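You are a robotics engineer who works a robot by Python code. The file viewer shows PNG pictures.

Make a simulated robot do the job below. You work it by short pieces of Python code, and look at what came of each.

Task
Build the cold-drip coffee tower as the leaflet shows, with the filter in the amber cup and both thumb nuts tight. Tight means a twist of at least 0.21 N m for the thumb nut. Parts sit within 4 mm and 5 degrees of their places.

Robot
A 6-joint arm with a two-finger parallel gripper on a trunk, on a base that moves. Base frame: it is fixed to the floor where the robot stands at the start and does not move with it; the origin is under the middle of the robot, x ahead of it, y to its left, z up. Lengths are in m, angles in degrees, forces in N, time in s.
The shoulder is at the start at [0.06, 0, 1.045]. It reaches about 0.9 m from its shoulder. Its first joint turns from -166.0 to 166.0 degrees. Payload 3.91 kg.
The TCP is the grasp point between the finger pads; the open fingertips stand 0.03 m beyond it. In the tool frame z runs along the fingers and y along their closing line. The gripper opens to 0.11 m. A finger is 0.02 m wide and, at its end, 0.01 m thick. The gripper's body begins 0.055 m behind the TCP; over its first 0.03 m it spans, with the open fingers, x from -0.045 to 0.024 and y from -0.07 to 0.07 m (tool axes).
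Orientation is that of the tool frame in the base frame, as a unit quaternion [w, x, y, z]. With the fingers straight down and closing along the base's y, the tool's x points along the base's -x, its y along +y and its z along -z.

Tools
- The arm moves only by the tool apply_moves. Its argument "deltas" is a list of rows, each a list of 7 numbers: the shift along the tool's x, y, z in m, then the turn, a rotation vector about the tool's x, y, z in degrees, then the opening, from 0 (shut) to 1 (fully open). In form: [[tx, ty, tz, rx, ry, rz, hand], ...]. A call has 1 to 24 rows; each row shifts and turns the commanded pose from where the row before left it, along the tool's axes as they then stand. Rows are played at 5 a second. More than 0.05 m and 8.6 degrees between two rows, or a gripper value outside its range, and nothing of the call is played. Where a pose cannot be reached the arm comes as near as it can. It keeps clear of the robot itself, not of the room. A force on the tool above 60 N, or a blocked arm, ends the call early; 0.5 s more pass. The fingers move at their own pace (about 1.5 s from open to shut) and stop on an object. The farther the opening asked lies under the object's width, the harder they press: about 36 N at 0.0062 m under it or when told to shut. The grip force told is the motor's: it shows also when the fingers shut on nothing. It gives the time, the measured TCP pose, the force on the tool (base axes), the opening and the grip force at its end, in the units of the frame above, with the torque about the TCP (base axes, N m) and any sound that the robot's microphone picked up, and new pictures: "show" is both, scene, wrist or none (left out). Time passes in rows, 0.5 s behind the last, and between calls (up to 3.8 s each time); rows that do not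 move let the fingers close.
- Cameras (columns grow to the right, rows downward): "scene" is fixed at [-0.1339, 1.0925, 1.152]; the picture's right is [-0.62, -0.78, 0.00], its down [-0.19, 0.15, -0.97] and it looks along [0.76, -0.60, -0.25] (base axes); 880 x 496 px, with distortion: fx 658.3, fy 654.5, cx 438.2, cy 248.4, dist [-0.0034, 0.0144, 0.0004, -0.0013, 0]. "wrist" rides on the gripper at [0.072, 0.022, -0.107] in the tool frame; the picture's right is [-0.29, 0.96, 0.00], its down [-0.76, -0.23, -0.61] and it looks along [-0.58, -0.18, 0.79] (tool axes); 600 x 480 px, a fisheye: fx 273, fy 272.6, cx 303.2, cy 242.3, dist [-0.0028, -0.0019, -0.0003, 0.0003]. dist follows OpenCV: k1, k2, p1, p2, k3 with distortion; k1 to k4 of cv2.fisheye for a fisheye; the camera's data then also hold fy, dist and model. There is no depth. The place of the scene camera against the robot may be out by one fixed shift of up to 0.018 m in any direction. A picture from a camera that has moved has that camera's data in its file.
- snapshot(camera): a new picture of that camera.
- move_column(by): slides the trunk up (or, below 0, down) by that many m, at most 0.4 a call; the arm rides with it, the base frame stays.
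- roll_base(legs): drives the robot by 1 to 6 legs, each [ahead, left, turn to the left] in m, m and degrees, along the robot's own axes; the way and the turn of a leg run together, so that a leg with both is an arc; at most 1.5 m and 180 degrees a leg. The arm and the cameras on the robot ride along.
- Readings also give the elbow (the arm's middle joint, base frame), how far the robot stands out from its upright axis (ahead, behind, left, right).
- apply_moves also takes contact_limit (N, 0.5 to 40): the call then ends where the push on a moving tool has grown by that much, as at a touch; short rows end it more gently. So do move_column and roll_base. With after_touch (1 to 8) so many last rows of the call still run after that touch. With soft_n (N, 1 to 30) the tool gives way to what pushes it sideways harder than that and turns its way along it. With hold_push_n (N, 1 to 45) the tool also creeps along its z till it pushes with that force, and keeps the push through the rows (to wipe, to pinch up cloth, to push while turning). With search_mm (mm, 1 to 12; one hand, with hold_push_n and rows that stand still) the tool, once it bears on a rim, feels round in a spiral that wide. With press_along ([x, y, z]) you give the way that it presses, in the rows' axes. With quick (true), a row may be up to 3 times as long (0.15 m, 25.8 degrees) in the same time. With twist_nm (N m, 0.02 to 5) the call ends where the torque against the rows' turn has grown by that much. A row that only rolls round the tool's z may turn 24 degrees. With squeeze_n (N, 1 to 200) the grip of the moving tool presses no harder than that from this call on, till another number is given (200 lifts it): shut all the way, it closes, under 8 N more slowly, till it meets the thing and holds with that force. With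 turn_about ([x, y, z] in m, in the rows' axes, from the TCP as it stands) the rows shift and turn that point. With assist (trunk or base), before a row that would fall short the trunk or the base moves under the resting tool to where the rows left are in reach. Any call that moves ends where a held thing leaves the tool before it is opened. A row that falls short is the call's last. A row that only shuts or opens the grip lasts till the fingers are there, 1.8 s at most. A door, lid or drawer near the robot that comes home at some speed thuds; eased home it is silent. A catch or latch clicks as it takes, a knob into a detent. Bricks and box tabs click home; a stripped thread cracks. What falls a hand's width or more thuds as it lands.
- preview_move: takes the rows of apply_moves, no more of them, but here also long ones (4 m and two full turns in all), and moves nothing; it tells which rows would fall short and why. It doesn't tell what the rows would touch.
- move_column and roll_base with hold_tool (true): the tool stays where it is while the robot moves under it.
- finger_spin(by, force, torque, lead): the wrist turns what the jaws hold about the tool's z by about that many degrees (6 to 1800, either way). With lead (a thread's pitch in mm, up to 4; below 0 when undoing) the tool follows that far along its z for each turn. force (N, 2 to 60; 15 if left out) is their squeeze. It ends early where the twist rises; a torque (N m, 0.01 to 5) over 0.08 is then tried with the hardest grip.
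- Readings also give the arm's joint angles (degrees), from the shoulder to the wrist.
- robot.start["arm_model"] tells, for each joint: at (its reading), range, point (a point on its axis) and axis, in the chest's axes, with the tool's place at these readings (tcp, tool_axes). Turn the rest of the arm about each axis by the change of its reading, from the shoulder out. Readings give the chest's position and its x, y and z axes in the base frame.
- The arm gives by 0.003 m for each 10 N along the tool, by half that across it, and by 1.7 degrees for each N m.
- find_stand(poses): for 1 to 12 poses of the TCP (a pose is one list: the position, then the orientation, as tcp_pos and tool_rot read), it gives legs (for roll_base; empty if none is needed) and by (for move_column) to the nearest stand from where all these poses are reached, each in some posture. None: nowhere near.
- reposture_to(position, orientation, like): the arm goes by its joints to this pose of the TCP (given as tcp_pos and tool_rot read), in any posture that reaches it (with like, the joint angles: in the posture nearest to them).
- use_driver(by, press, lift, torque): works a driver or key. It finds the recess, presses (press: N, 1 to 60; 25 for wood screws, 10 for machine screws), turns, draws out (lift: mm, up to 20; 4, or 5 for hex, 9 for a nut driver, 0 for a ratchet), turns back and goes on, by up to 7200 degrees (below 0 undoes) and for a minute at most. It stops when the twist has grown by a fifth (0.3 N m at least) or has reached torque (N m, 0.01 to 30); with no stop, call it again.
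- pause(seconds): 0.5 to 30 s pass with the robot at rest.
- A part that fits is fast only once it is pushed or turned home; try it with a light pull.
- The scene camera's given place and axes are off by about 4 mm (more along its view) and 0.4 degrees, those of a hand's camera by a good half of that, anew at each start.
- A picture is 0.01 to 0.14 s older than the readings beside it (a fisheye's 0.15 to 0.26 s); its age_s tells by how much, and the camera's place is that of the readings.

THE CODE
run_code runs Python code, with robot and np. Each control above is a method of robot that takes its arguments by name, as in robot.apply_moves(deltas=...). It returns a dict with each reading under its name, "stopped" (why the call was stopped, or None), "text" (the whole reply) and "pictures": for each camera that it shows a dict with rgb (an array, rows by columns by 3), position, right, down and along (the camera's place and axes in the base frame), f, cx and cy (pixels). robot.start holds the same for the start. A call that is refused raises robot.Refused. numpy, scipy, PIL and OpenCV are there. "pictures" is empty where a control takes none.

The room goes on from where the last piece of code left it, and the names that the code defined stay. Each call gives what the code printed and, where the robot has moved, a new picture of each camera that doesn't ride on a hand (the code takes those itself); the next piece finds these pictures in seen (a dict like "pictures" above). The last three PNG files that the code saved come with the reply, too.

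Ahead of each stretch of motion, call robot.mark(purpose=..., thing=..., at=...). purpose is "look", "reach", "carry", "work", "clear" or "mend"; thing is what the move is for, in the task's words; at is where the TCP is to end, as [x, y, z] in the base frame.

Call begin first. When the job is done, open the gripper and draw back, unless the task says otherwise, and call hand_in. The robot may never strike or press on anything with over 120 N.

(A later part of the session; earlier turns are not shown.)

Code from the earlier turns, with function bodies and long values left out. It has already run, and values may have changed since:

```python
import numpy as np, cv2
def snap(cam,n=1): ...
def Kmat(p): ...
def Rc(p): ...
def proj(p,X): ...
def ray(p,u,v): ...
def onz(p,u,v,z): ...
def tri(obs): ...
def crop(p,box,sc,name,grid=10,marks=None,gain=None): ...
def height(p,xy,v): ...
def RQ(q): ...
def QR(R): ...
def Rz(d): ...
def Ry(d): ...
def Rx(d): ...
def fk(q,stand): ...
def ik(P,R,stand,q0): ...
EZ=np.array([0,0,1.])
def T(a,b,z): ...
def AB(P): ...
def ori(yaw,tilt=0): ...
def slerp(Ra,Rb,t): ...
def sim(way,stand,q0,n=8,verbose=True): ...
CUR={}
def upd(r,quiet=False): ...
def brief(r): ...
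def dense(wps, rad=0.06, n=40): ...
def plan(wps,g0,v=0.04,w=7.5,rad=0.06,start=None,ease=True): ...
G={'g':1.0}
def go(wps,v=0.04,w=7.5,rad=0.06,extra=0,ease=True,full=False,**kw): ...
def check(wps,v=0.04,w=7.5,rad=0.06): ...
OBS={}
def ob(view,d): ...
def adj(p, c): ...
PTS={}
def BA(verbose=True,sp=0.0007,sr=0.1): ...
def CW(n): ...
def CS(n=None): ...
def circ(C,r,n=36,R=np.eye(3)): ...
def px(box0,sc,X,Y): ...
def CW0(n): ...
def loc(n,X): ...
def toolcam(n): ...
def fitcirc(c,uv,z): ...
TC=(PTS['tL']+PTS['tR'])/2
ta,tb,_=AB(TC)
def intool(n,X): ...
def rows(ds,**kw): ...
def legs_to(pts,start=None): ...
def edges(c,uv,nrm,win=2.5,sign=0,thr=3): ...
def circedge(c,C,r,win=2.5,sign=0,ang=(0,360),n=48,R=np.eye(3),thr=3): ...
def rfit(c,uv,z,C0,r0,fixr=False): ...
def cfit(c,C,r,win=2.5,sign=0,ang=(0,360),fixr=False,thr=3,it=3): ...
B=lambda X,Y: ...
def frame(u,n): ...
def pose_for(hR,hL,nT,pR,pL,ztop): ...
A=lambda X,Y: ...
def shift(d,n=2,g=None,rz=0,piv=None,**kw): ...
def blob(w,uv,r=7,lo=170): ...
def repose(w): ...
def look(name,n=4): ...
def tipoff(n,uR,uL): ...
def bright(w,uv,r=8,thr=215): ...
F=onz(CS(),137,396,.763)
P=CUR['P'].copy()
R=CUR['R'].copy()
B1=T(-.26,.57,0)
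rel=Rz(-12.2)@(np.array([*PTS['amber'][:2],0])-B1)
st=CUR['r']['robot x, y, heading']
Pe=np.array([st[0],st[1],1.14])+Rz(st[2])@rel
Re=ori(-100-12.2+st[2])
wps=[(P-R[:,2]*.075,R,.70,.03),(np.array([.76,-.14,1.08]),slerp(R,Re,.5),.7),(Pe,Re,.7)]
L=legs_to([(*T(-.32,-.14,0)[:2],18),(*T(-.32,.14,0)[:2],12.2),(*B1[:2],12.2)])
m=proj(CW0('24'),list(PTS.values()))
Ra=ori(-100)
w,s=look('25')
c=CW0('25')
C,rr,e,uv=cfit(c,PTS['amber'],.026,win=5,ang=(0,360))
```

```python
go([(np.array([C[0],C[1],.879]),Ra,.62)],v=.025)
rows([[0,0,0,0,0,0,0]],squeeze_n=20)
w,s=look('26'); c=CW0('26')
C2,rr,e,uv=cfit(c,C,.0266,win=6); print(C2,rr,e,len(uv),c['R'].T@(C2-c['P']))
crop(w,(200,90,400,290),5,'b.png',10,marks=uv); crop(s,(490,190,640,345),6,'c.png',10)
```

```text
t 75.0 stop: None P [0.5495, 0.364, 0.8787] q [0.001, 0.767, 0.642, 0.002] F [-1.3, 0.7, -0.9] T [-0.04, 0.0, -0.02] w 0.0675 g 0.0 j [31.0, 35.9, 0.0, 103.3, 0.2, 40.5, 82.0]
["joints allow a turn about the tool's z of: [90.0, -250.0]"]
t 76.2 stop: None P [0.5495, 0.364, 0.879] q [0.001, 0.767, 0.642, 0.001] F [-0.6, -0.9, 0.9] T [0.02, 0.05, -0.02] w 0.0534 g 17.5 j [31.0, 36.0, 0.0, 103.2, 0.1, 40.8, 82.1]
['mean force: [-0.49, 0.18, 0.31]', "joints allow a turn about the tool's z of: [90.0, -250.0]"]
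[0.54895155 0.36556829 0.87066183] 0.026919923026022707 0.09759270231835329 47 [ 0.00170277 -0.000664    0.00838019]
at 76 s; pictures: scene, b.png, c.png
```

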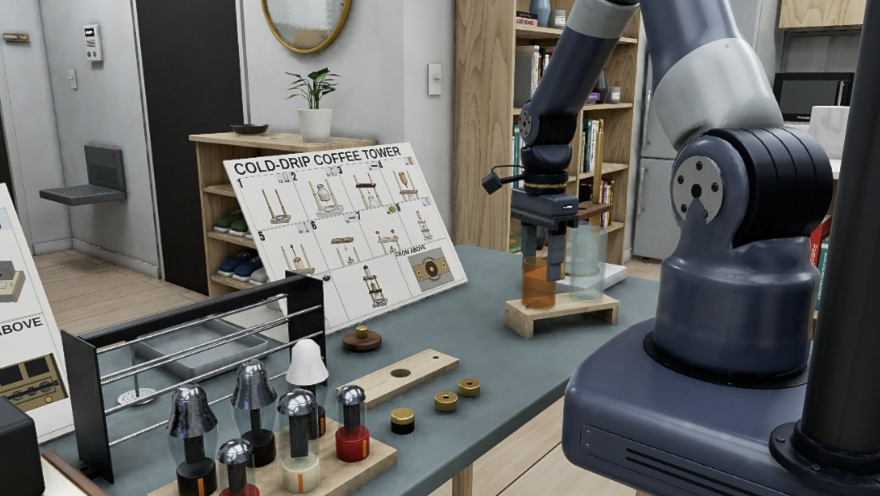

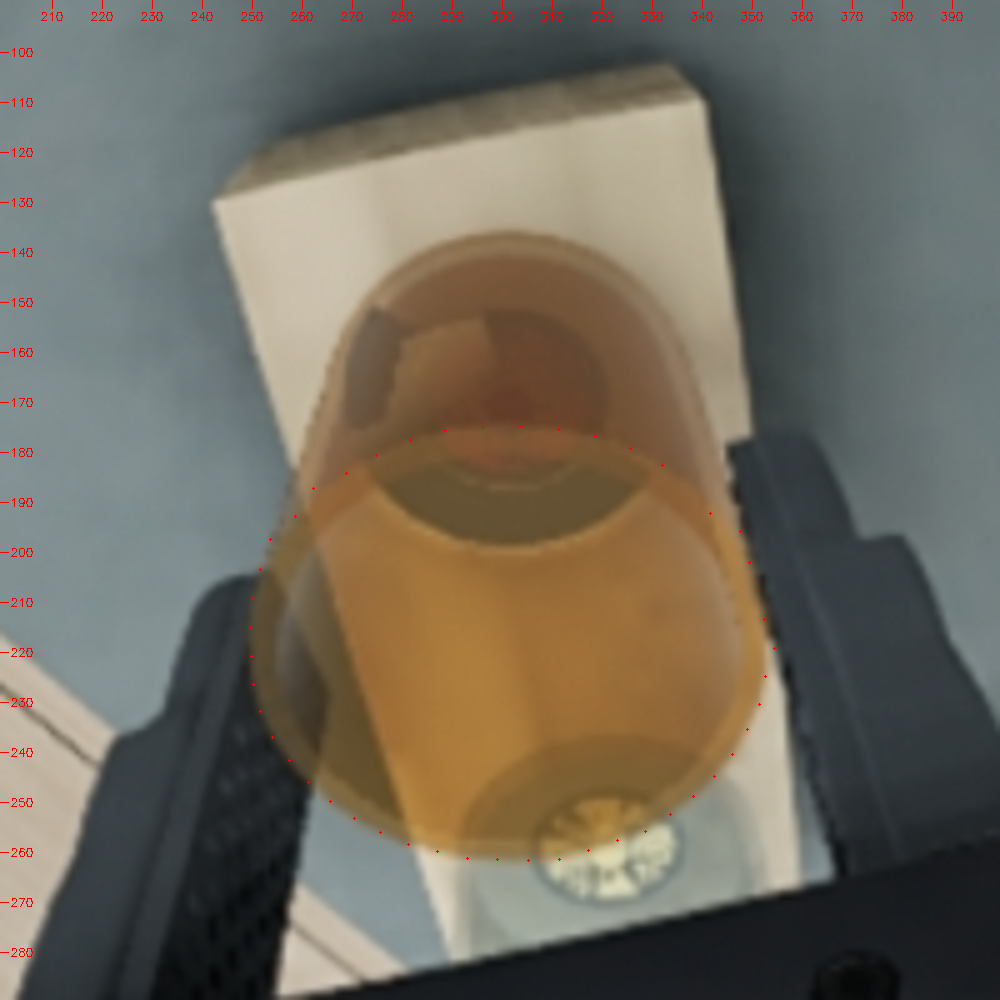

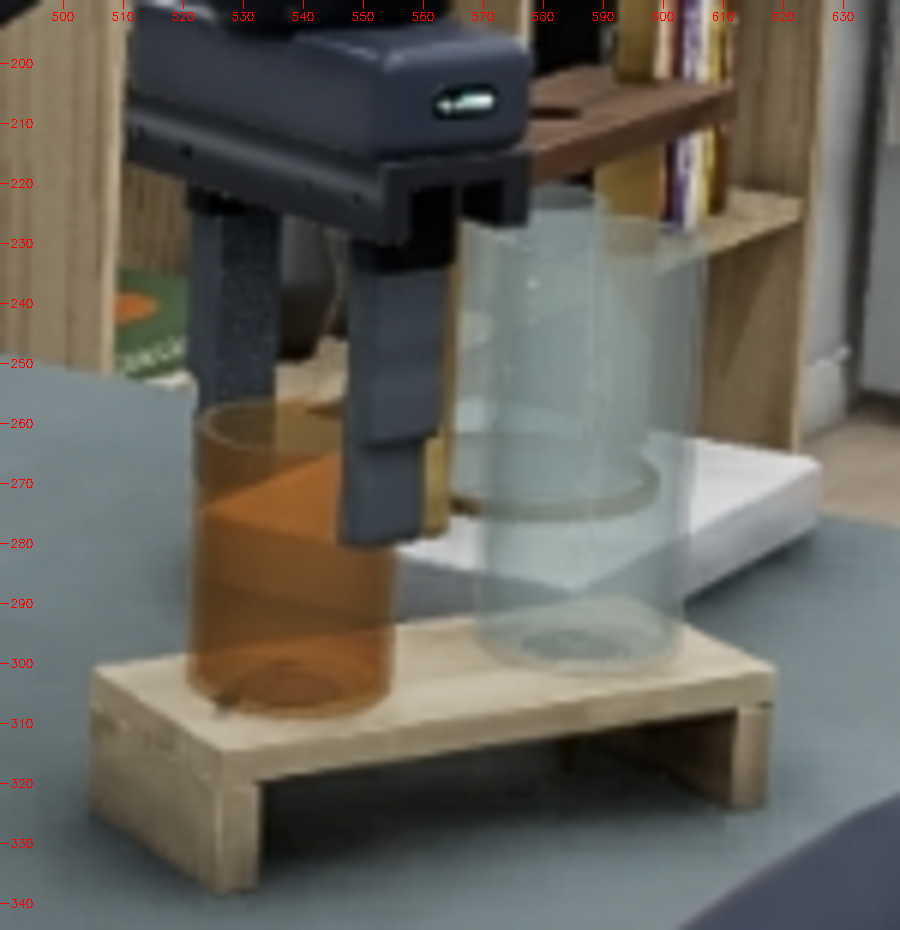

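```python
cupT=c['R'].T@(C2-c['P']); Rt=ori(-107)
P=CUR['P'].copy()
wps=[(P+[0,0,.13],Ra,0,.05),(T(ta-.095,tb+.08,1.07),Rt,0,.07),(T(ta-.065,tb,1.07),Rt,0)]
poses,qs=check(wps,v=.035); print(min(np.linalg.norm((p-PTS['tL'])[:2]) for p,R,g in poses))
robot.mark(purpose='carry',thing='amber cup',at=[0.668,0.135,0.988])
go(wps,v=.035,extra=1)
w,s=look('27'); m=proj(CW0('27'),[PTS[k] for k in('tL','tR','sL','sR','bNL','bNR','bFL','bFR')]+[TC+[0,0,.909]])
crop(w,(200,20,500,300),4,'b.png',10,marks=m); crop(s,(530,60,680,260),6,'c.png',10)
```

```text
rows 13 err 0.0 qmin [31. 22. 52. -0. 41. 67.] qmax [ 54.  43. 103.  -0.  85.  82.] step [4. 5. 8. 0. 6. 3.]
every row is in reach
0.08413680248328961
t 80.0 stop: None P [0.6051, 0.1191, 1.066] q [0.0, 0.803, 0.596, 0.002] F [-0.1, -0.8, -0.7] T [0.01, 0.02, 0.0] w 0.053 g 17.4 j [53.9, 42.6, 0.0, 52.5, 0.4, 84.7, 66.2]
["joints allow a turn about the tool's z of: [100.0, -230.0]"]
at 80 s; pictures: scene, b.png, c.png
```

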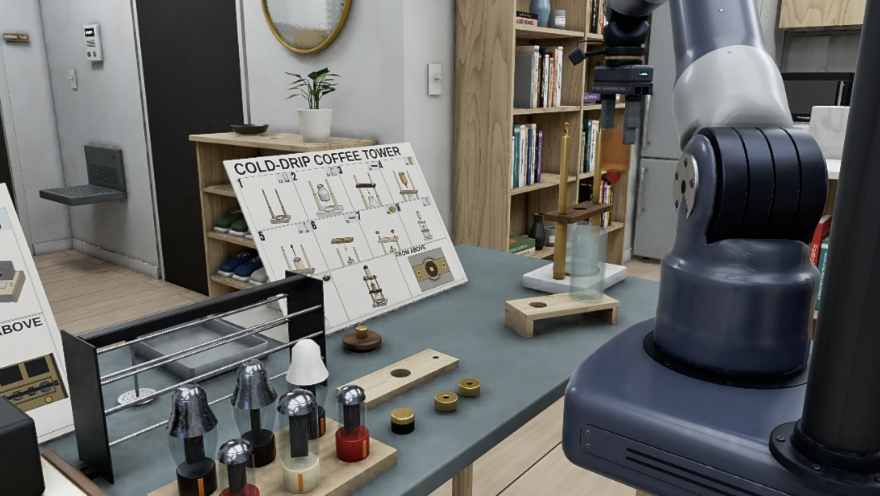

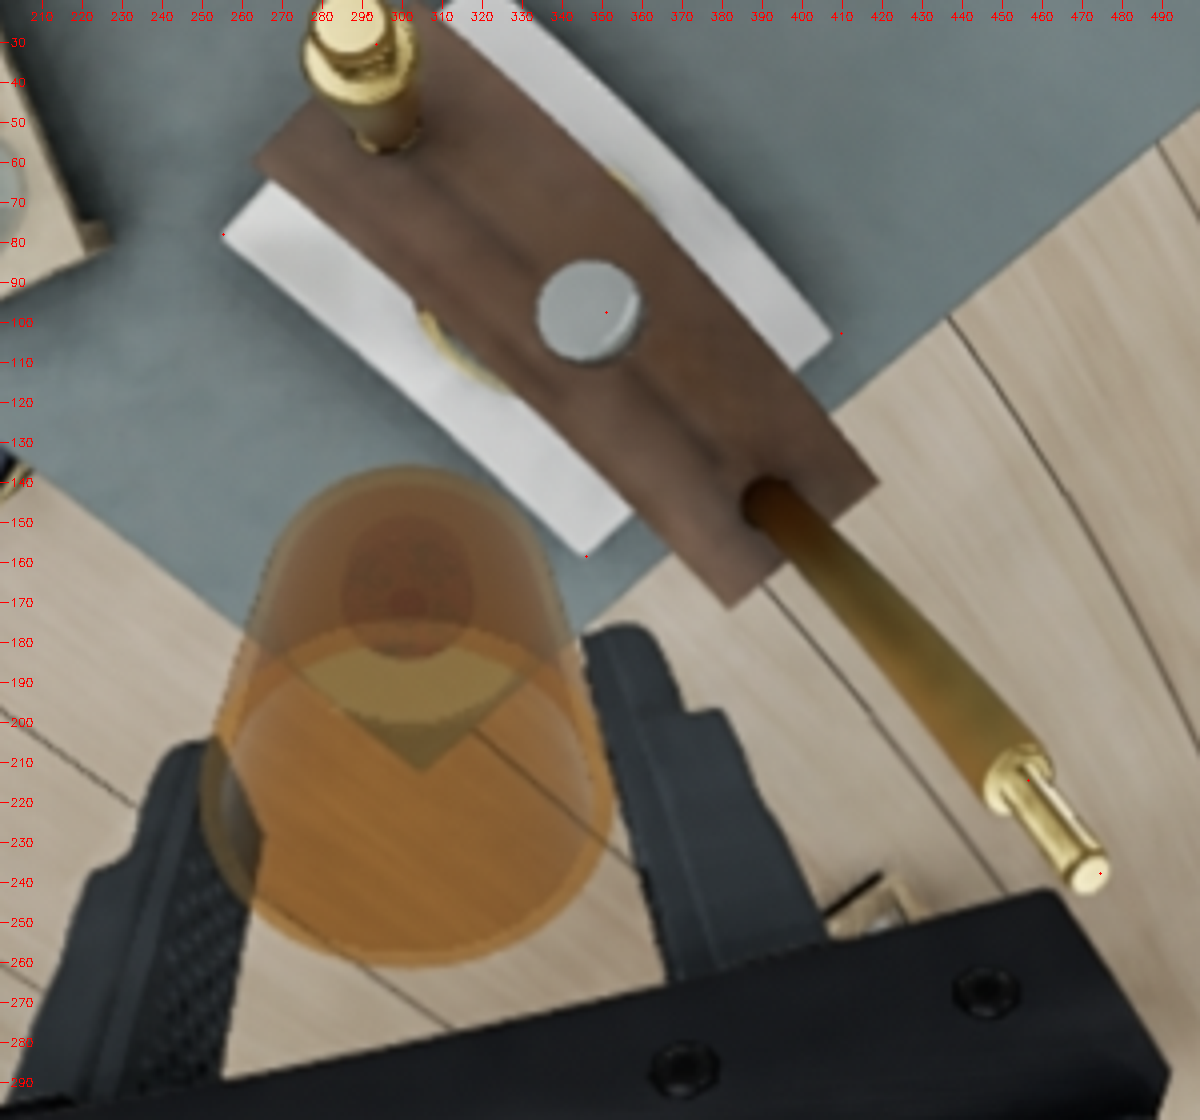

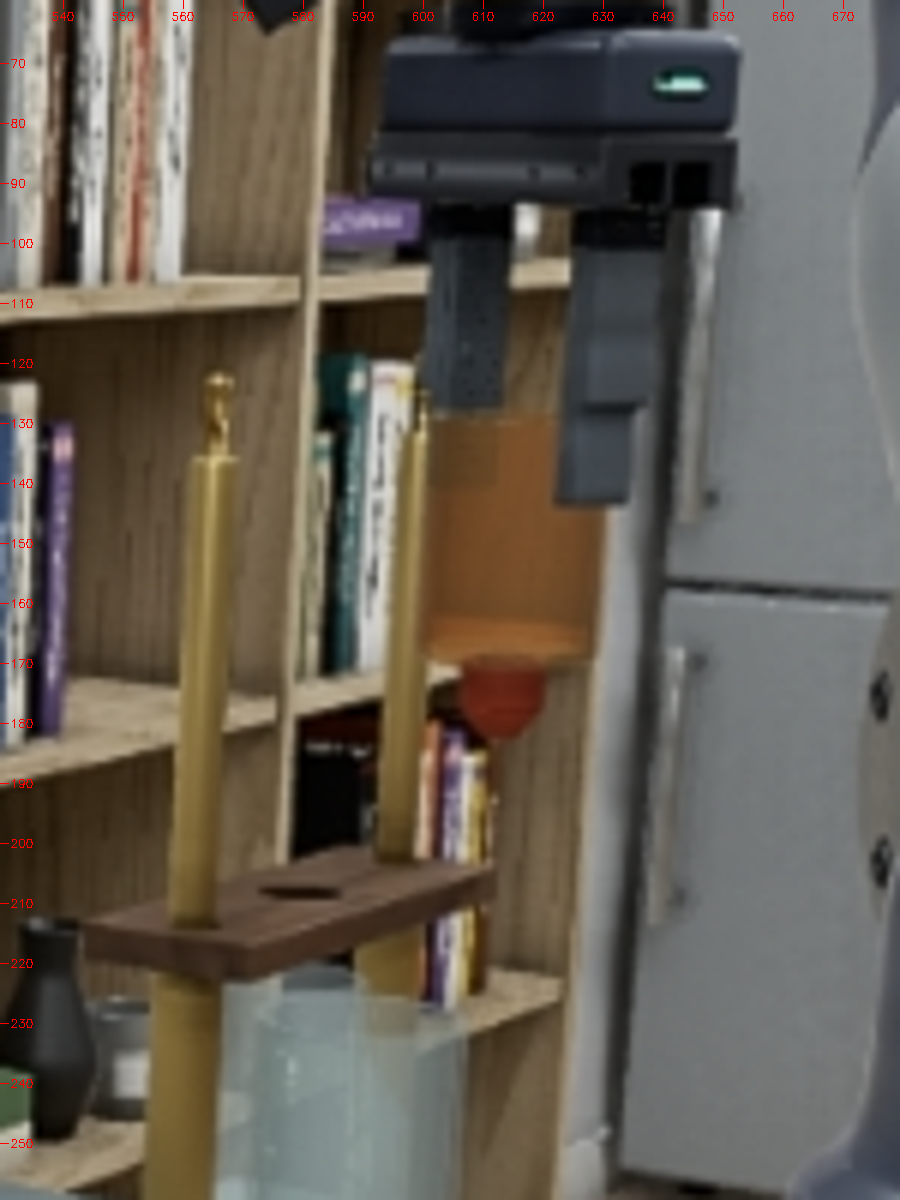

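```python
c=CW0('27'); H0=onz(c,347,97.5,.909)
H,rr,e,uv=cfit(c,H0,.0133,win=2.5,sign=-1); print(H,rr,e,len(uv))
A=lambda X,Y:px((200,20),4,X,Y)
uR=bright(w,A(1090,873),thr=160); print(uR, onz(c,*uR,1.0722), onz(c,*A(350,20),1.0722))
ob('27',{'tR':uR,'sR':A(1020,779),'bNL':A(220,236),'bNR':A(583,558),'bFR':A(834,337),'dH':tuple(proj(c,H)[0]),'dNL':A(250,162),'dNR':A(731,611),'dFR':A(880,482)})
C3,rr,e,uv=cfit(c,c['P']+c['R']@cupT,.0269,win=3); print(c['R'].T@(C3-c['P']),cupT)
Pt=np.array([H[0],H[1],0])-Rt@np.r_[cupT[:2],0]
go([(Pt+[0,0,1.065],Rt,0,.03),(Pt+[0,0,1.018],Rt,0)],v=.025,extra=1)
w,s=look('28'); c=CW0('28'); m=proj(c,circ(H,.0133,24))
crop(w,(200,20,500,320),4,'b.png',10,marks=m); crop(s,(540,100,640,230),9,'c.png',10)
```

```text
[0.66544389 0.13646521 0.909     ] 0.012247550987766389 0.32090450345369315 48
(np.float64(472.2527305825243), np.float64(238.6944781553398)) [0.68113891 0.06916431 1.0722    ] [0.65165943 0.20093321 1.0722    ]
[ 0.00171283 -0.00060917  0.00838043] [ 0.00170277 -0.000664    0.00838019]
t 81.8 stop: None P [0.6649, 0.134, 1.0226] q [0.0, 0.803, 0.596, -0.001] F [1.1, -0.1, -1.0] T [0.03, 0.04, 0.04] w 0.053 g 16.9 j [48.7, 51.4, 0.0, 45.1, -0.2, 83.5, 71.4]
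["joints allow a turn about the tool's z of: [100.0, -240.0]"]
at 82 s; pictures: scene, b.png, c.png
```

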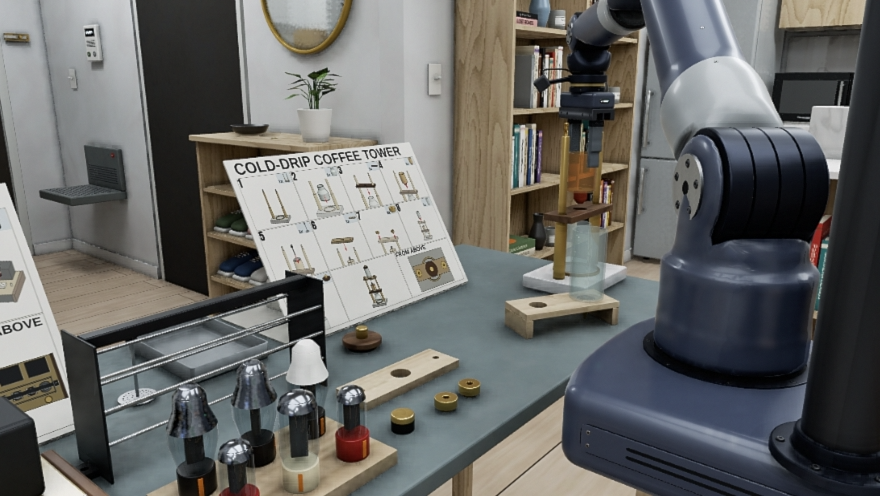

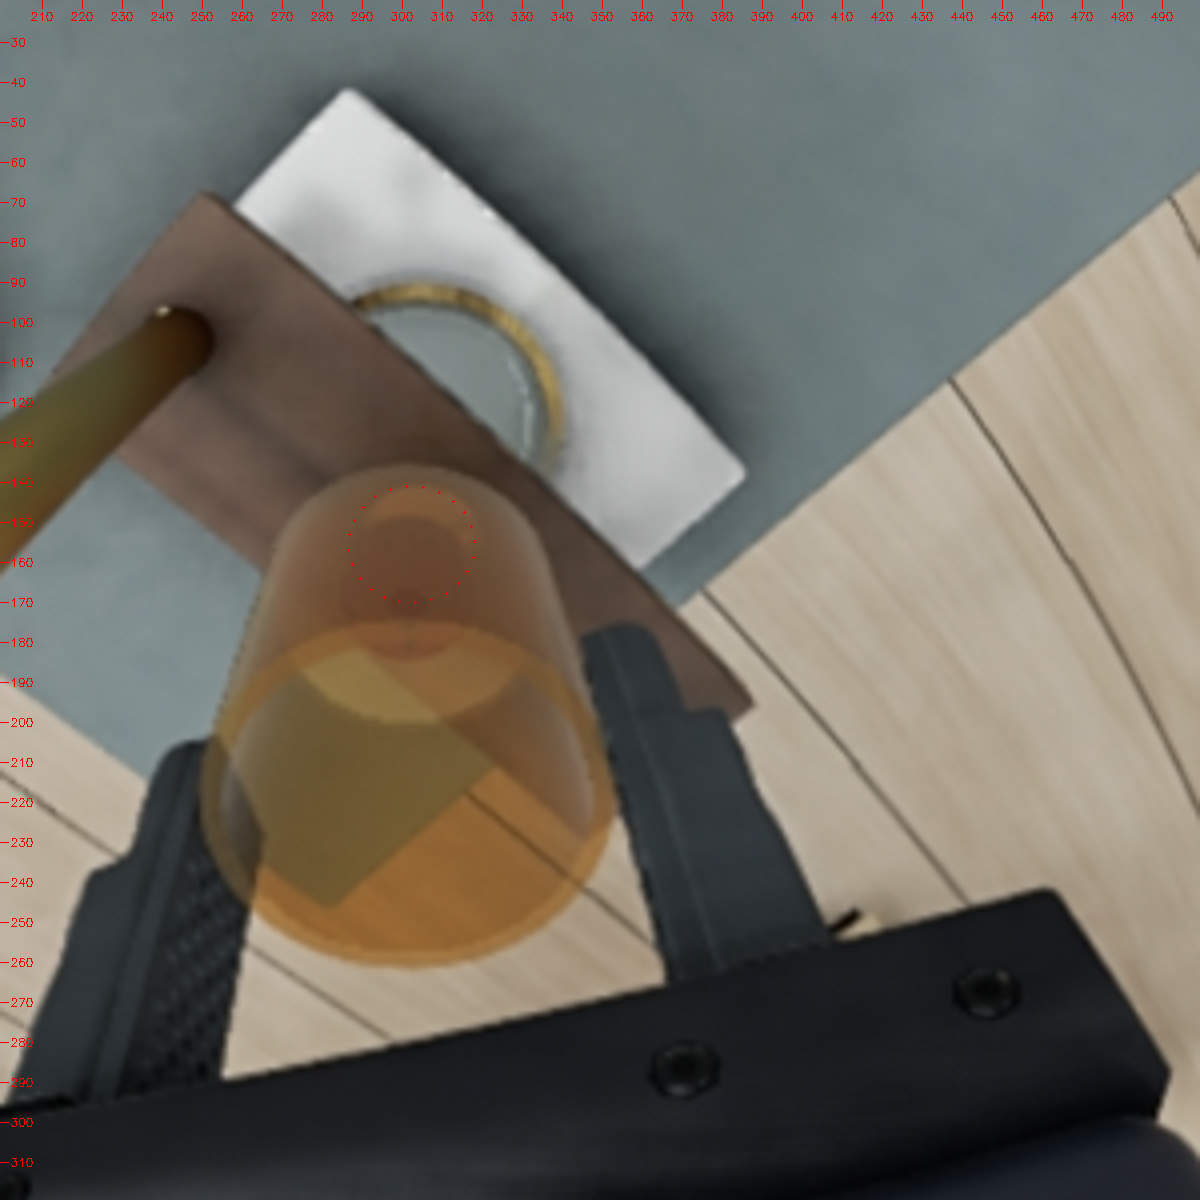

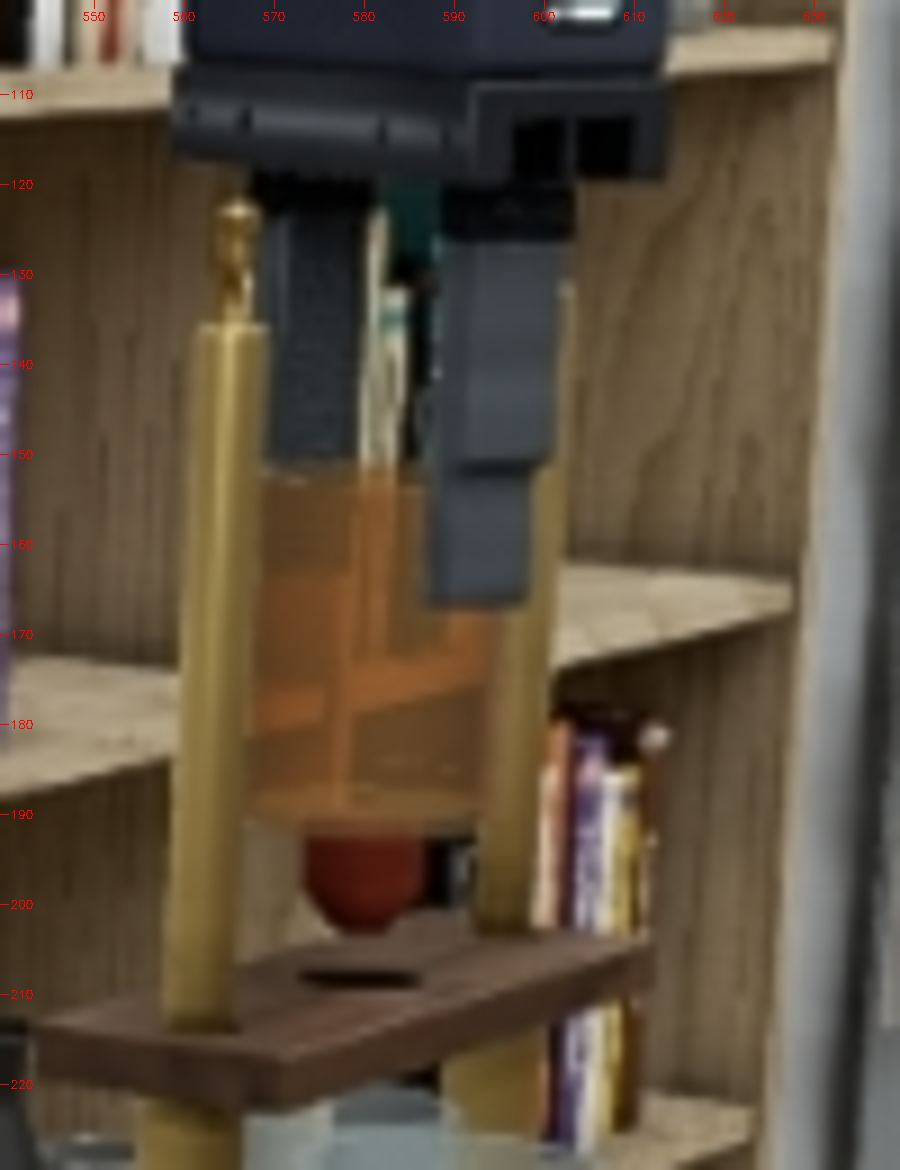

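```python
d=H-(c['P']+c['R']@(cupT+[0,0,.08])); d[2]=0; print(d)
R=CUR['R']; dn=R.T@(-EZ); dd=R.T@d*.7
r=rows([[*(dd/3+dn*.005),0,0,0,0]]*3+[[*(dn*.004),0,0,0,0]]*4+[[*(dn*.0015),0,0,0,0]]*6,contact_limit=4)
w,s=look('29'); crop(s,(540,100,640,230),9,'c.png',10)
```

```text
[ 0.00018774 -0.0005407   0.        ]
t 83.5 stop: stopped in row 6: the force on the tool changed by as much as was asked; the commanded pose now lies on the row's line, as far along as the tool got P [0.6667, 0.1344, 1.0028] q [0.002, 0.804, 0.595, -0.001] F [-0.1, -0.7, -1.1] T [-0.03, 0.01, -0.04] w 0.053 g 17.7 j [48.6, 52.0, 0.0, 47.2, -0.3, 80.5, 71.5]
["joints allow a turn about the tool's z of: [100.0, -240.0]", "stopped in row 6: the force on the tool changed by as much as was asked; the commanded pose now lies on the row's line, as far along as the tool got"]
at 83 s; pictures: scene, c.png
```

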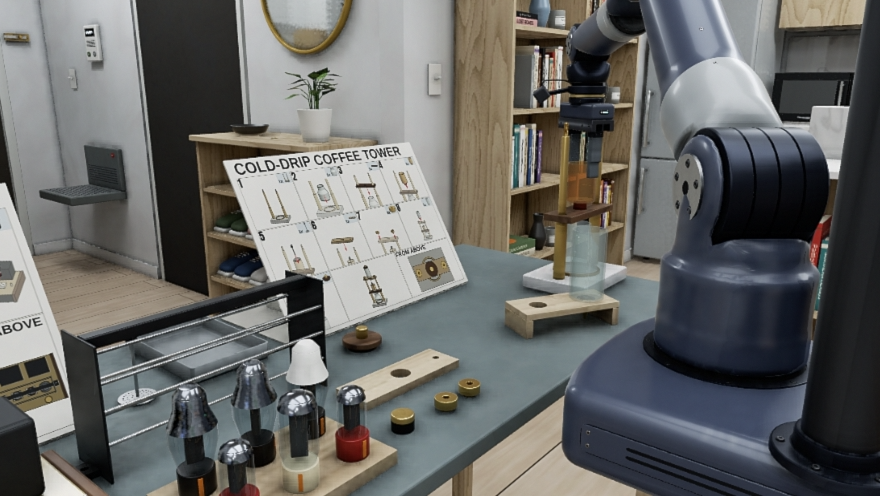

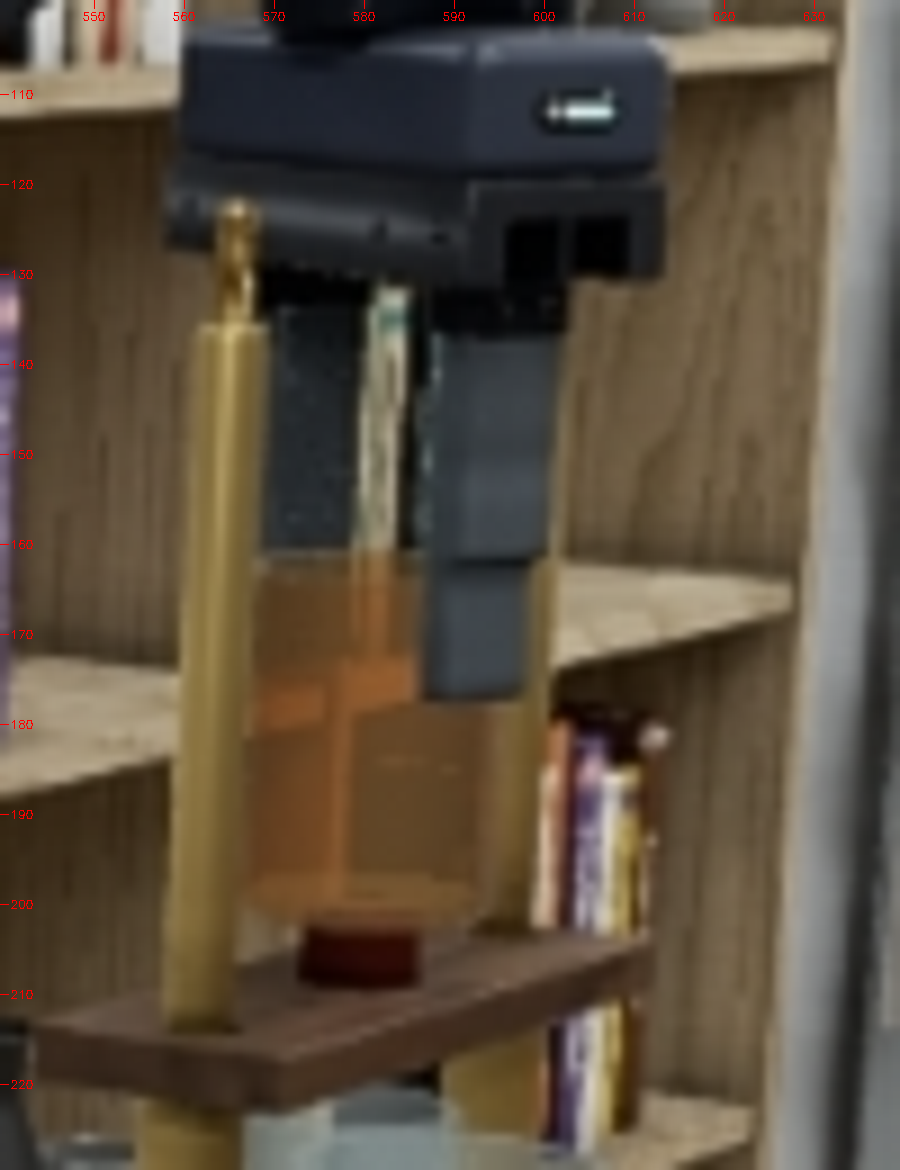

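```python
c=CW0('29'); c27=CW0('27')
A=lambda X,Y:px((200,20),4,X,Y)
cs27=[onz(c27,*OBS[k]['27'],.909) for k in('dNL','dNR','dFR')]; print(np.round(cs27,4),(cs27[0]+cs27[2])/2,H)
def lineedge(c,A_,B_,n=20,win=3,sign=0,thr=3):
    X=np.linspace(A_,B_,n); uv=proj(c,X); tg=proj(c,X+(np.array(B_)-A_)*1e-3)-uv
    return edges(c,uv,np.c_[-tg[:,1],tg[:,0]],win,sign,thr)[0]
m=proj(c,np.r_[circ(H,.0133,24),cs27,[cs27[0]+cs27[2]-cs27[1]],circ(c['P']+c['R']@(cupT+[0,0,.071]),.0125,24)])
crop(w,(200,60,420,280),5,'b.png',10,marks=m,gain=(30,170))
print(c['P'],c['P']+c['R']@(cupT+[0,0,.08]))
```

```text
[[0.6204 0.2111 0.909 ]
 [0.6578 0.0471 0.909 ]
 [0.7108 0.0596 0.909 ]] [0.66562911 0.13536292 0.909     ] [0.66544389 0.13646521 0.909     ]
[0.66690105 0.13424828 1.00376081] [0.6668365  0.13557536 0.91537172]
at 83 s; pictures: b.png
```

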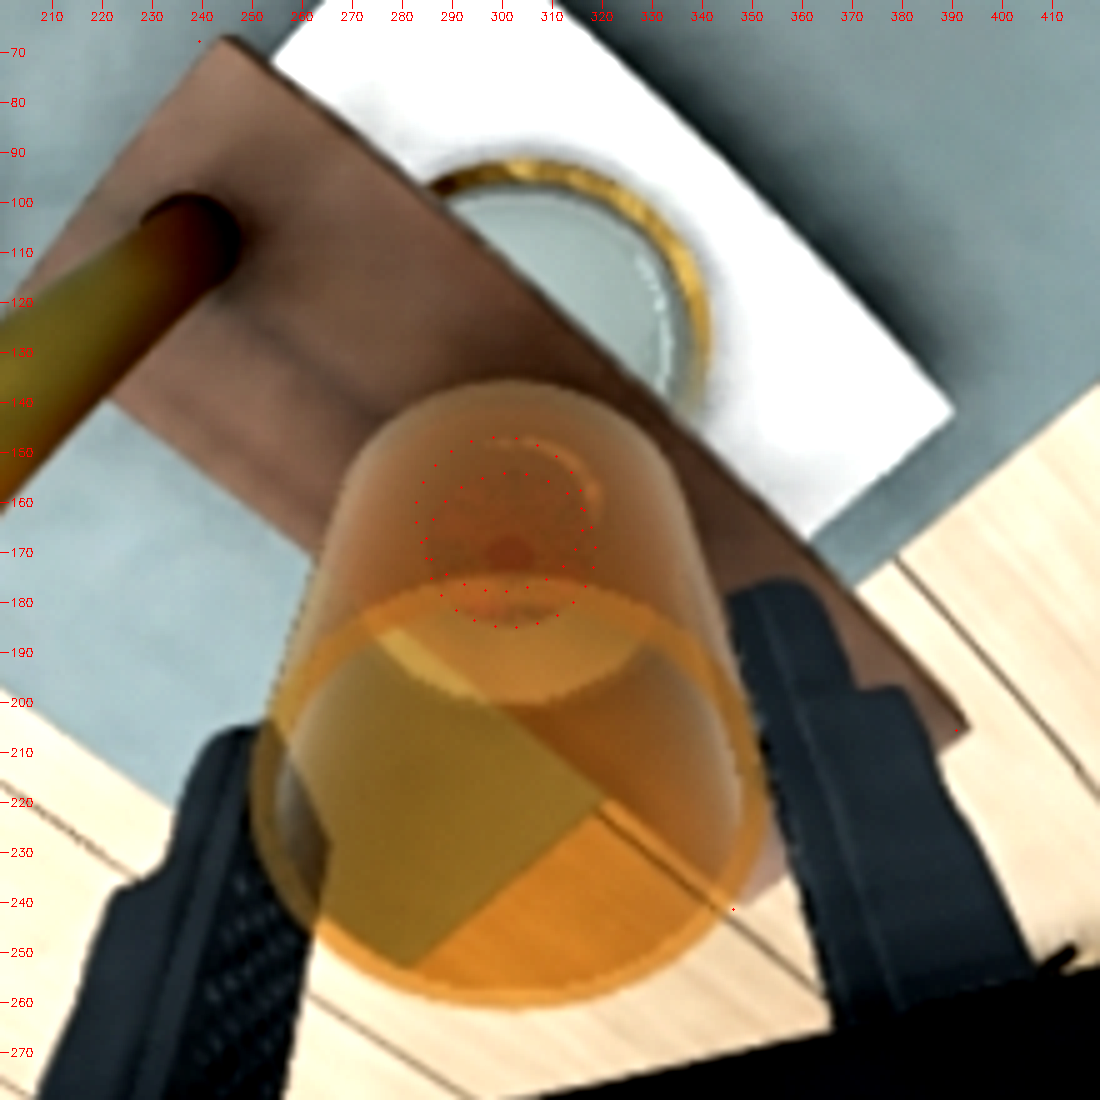

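```python
A=lambda X,Y:px((200,60),5,X,Y)
FR,NR,FL=[onz(c,*A(*q),.909) for q in((968,728),(742,906),(224,39))]; Hc=(NR+FL)/2; ax=c['P']+c['R']@(cupT+[0,0,.08]); print(FR,NR,FL,Hc-ax, FR-cs27[2],NR-cs27[1])
d=Hc-ax; d[2]=0; d*=min(1,.0012/np.linalg.norm(d)); print(d)
R=CUR['R']; dn=R.T@(-EZ); dd=R.T@d
r=rows([[*(dd+dn*.001),0,0,0,0]]+[[*(dn*.002),0,0,0,0]]*9,contact_limit=6)
w,s=look('30'); crop(s,(540,100,640,230),9,'c.png',10)
```

```text
[0.71290598 0.05883542 0.909     ] [0.65951184 0.04684952 0.909     ] [0.67645607 0.22178801 0.909     ] [ 0.00114745 -0.0012566  -0.00637172] [ 0.00208496 -0.00077884  0.        ] [ 0.0017315  -0.00022412  0.        ]
[ 0.00080917 -0.00088614  0.        ]
t 86.2 stop: stopped in row 10: the force on the tool changed by as much as was asked; the commanded pose now lies on the row's line, as far along as the tool got P [0.6658, 0.1341, 0.9881] q [0.002, 0.804, 0.595, -0.001] F [-0.3, -0.3, 0.0] T [-0.01, -0.05, 0.0] w 0.053 g 17.0 j [48.7, 52.8, 0.0, 48.4, -0.3, 78.5, 71.4]
["joints allow a turn about the tool's z of: [100.0, -240.0]", "stopped in row 10: the force on the tool changed by as much as was asked; the commanded pose now lies on the row's line, as far along as the tool got"]
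at 86 s; pictures: scene, c.png
```

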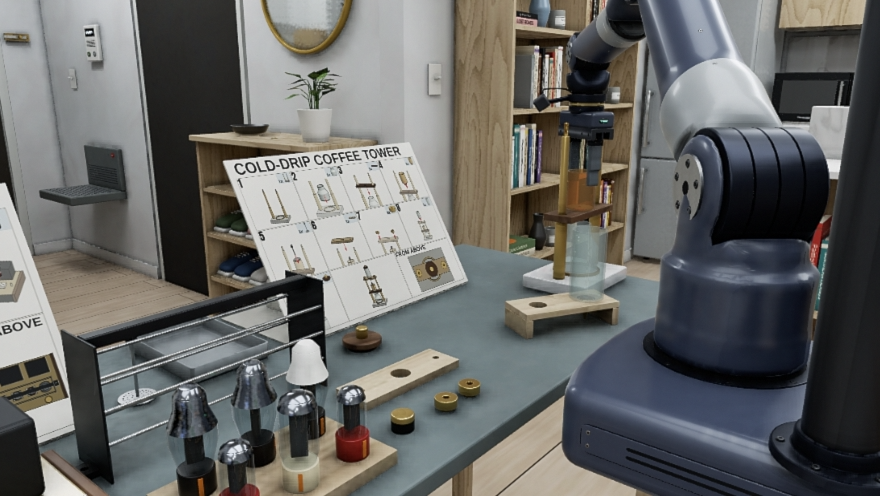

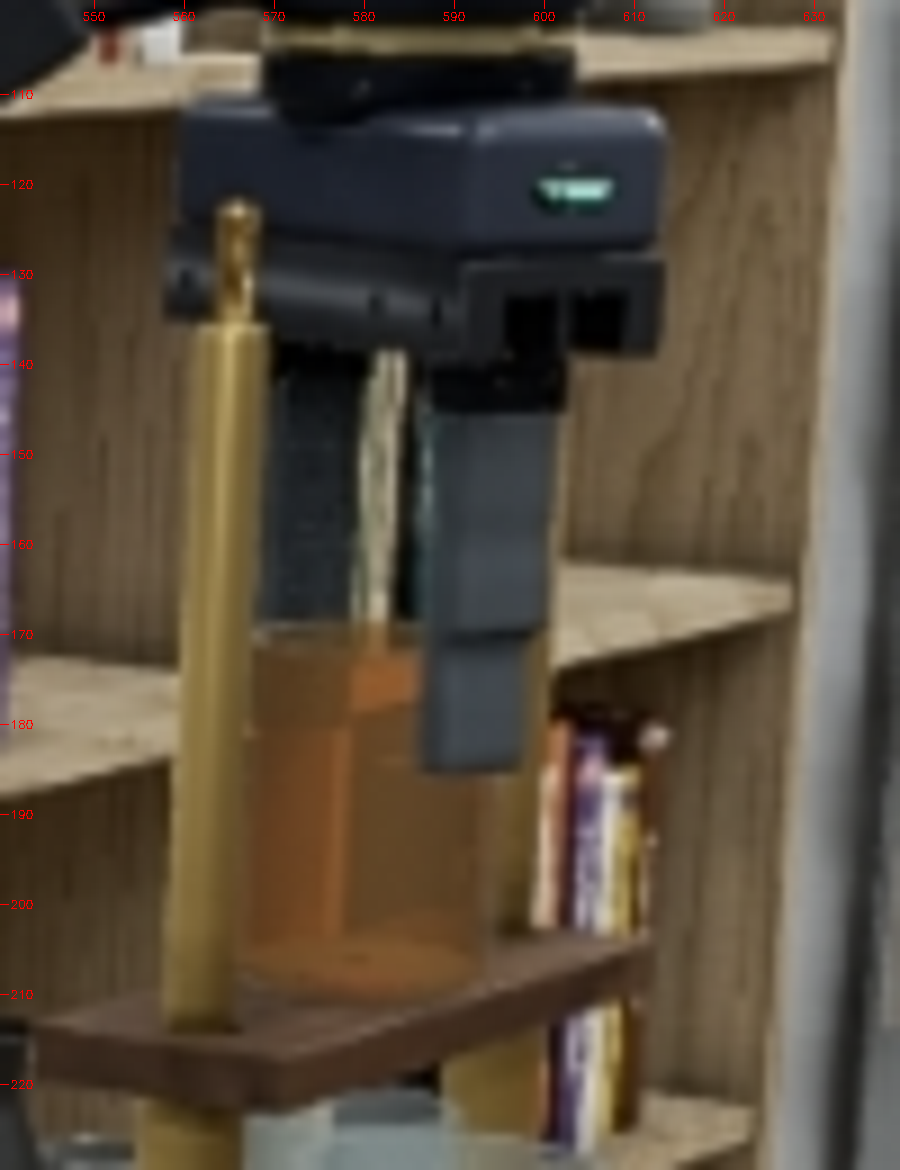

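```python
robot.mark(purpose='clear',thing='amber cup',at=[0.666,0.134,1.13])
rows([[0,0,0,0,0,0,.63]])
P=CUR['P'].copy(); Rf=ori(-25)
go([(P+[0,0,.145],Rt,.63)],v=.035)
look('31')
robot.mark(purpose='reach',thing='filter',at=[0.685,0.929,0.865])
wps=[(T(.25,.55,1.135),ori(-65),.5),(np.array([F[0]-.01,F[1]-.02,1.05]),Rf,.4,.07),(np.array([F[0],F[1],.95]),Rf,.36)]
poses,qs=check(wps,v=.045,rad=.15)
```

```text
t 86.8 stop: None P [0.6658, 0.1339, 0.9872] q [0.001, 0.804, 0.595, -0.002] F [0.5, -0.8, 0.0] T [0.0, 0.02, 0.0] w 0.0689 g 0.0 j [48.7, 52.9, 0.0, 48.5, -0.3, 78.5, 71.5]
['mean force: [0.09, -0.19, -0.29]', "joints allow a turn about the tool's z of: [100.0, -240.0]"]
t 88.7 stop: None P [0.6644, 0.1333, 1.1339] q [0.002, 0.804, 0.595, 0.002] F [-0.1, -0.1, 0.8] T [-0.01, 0.03, 0.01] w 0.0689 g 0.1 j [48.9, 49.8, 0.0, 28.9, 0.2, 101.0, 71.2]
["joints allow a turn about the tool's z of: [100.0, -240.0]"]
rows 22 err 0.0 qmin [-29.  25.  17.  -0.  86.  66.] qmax [ 49.  73.  68.   0. 101.  75.] step [ 5.  7. 10.  0.  3.  2.]
every row is in reach
at 89 s; pictures: scene
```

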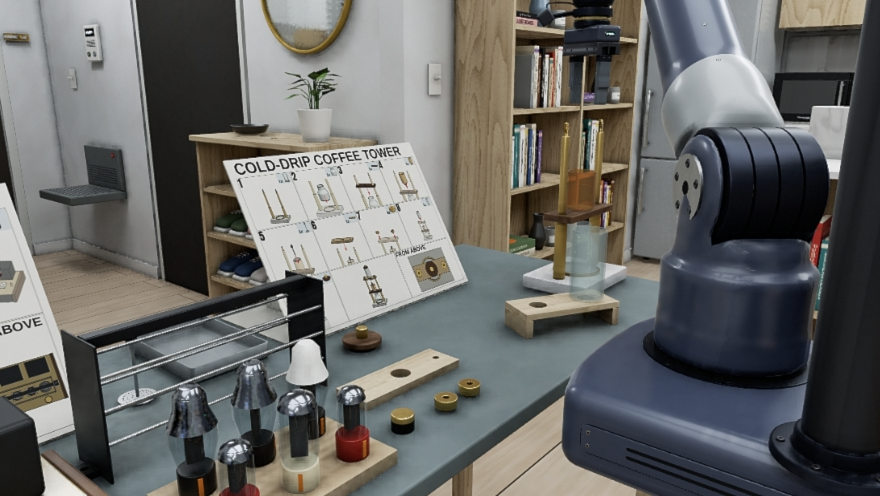

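```python
wps=[(T(.23,.55,1.135),ori(-65),.5),(T(.355,.87,1.02),Rf,.4,.07),(np.array([F[0],F[1],.95]),Rf,.36)]
go(wps,v=.045,rad=.15,extra=1)
w,s=look('32'); m=proj(CW0('32'),[F,[F[0],F[1],.86]]); crop(w,(0,0,600,480),2,'a.png',50,marks=m); crop(w,(240,90,370,230),8,'b.png',10,marks=m)
```

```text
t 94.6 stop: None P [0.6848, 0.9312, 0.9466] q [-0.002, 0.218, 0.976, -0.002] F [-0.4, 0.0, 0.3] T [0.0, 0.03, 0.01] w 0.0393 g 0.0 j [-28.4, 72.5, 0.0, 17.6, 0.1, 90.1, 66.7]
["joints allow a turn about the tool's z of: [100.0, -230.0]"]
at 95 s; pictures: scene, a.png, b.png
```

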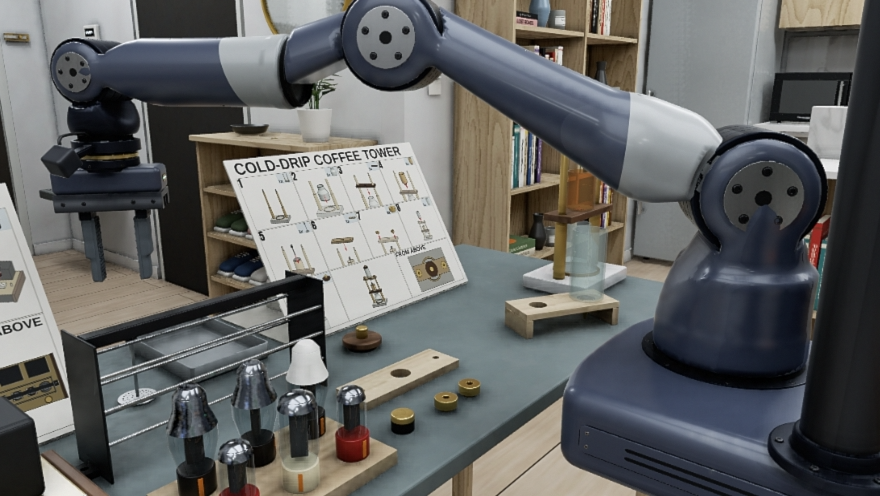

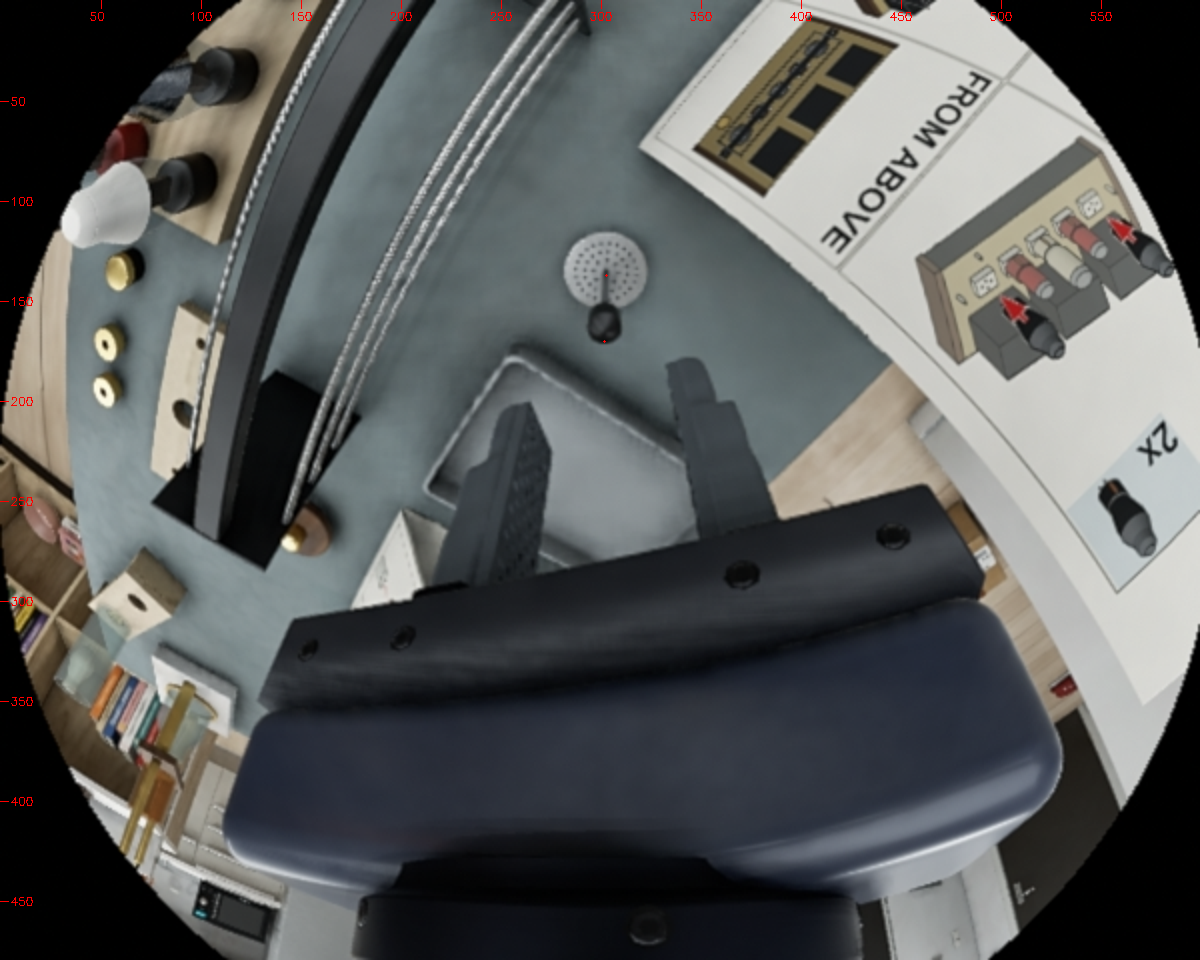

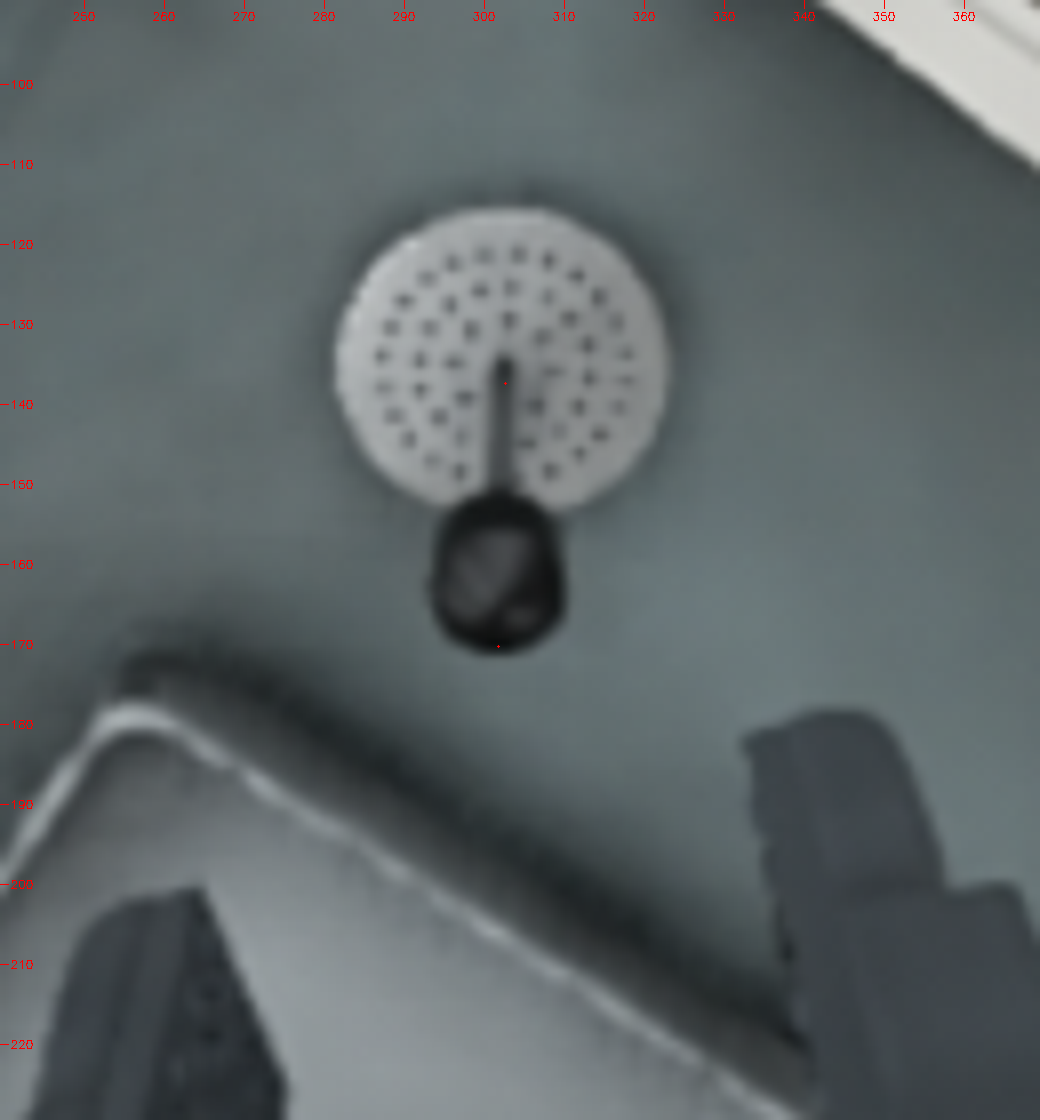

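```python
c=CW0('32'); print(CUR['P'])
for z in(.761,.763,.765):
    Fd,rr,e,uv=cfit(c,[F[0],F[1],z],.022,win=4,sign=-1); print(Fd,rr,e)
Fd,rr,e,uv=cfit(c,[F[0],F[1],.7625],.022,win=4,sign=-1)
for z in np.arange(.83,.865,.005):
    u=proj(c,circ([Fd[0],Fd[1],z],.007,72)); print(round(z,3),u.min(0).round(1),u.max(0).round(1))
print(height(CS(),Fd,340.5),proj(CS(),[Fd]))
```

```text
[0.68534504 0.93129059 0.94645845]
[0.68367134 0.93012224 0.761     ] 0.02252451746582516 0.13730092153094697
[0.68330114 0.9304813  0.763     ] 0.022370859512948316 0.15689242067170978
[0.68294006 0.93084527 0.765     ] 0.022205198380501796 0.11884997382863825
0.83 [293.6 147.4] [309.8 162.5]
0.835 [293.3 149.2] [309.9 164.5]
0.84 [293.1 151. ] [310.  166.6]
0.845 [292.9 152.9] [310.1 168.8]
0.85 [292.6 154.9] [310.2 171.1]
0.855 [292.4 157. ] [310.4 173.5]
0.86 [292.1 159.1] [310.5 175.9]
0.865 [291.8 161.4] [310.6 178.5]
(np.float64(0.8375), array([129.49082727, 340.53826042])) [[136.39021756 397.25350286]]
at 95 s; pictures: none, as the robot has not moved
```

```python
go([(np.array([Fd[0],Fd[1],.865]),Rf,.27)],v=.025,extra=1)
w,s=look('33'); c=CW0('33')
Fd2,rr,e,uv=cfit(c,Fd,.0224,win=5,sign=-1,ang=(80,260)); print(Fd2,rr,e,c['R'].T@(Fd2-c['P']))
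crop(w,(240,110,370,250),8,'b.png',10,marks=np.r_[uv,proj(c,circ([Fd2[0],Fd2[1],.851],.007,16))])
```

```text
t 96.5 stop: None P [0.6837, 0.9287, 0.8663] q [0.002, 0.218, 0.976, -0.001] F [-0.7, -1.0, 0.1] T [0.03, -0.03, -0.03] w 0.0305 g 0.2 j [-28.5, 76.0, 0.0, 24.6, -0.3, 79.3, 66.9]
["joints allow a turn about the tool's z of: [100.0, -240.0]"]
[0.68348494 0.92922394 0.7625    ] 0.02240089198412415 0.08987865434764188 [0.00184681 0.00137328 0.10276321]
at 97 s; pictures: scene, b.png
```

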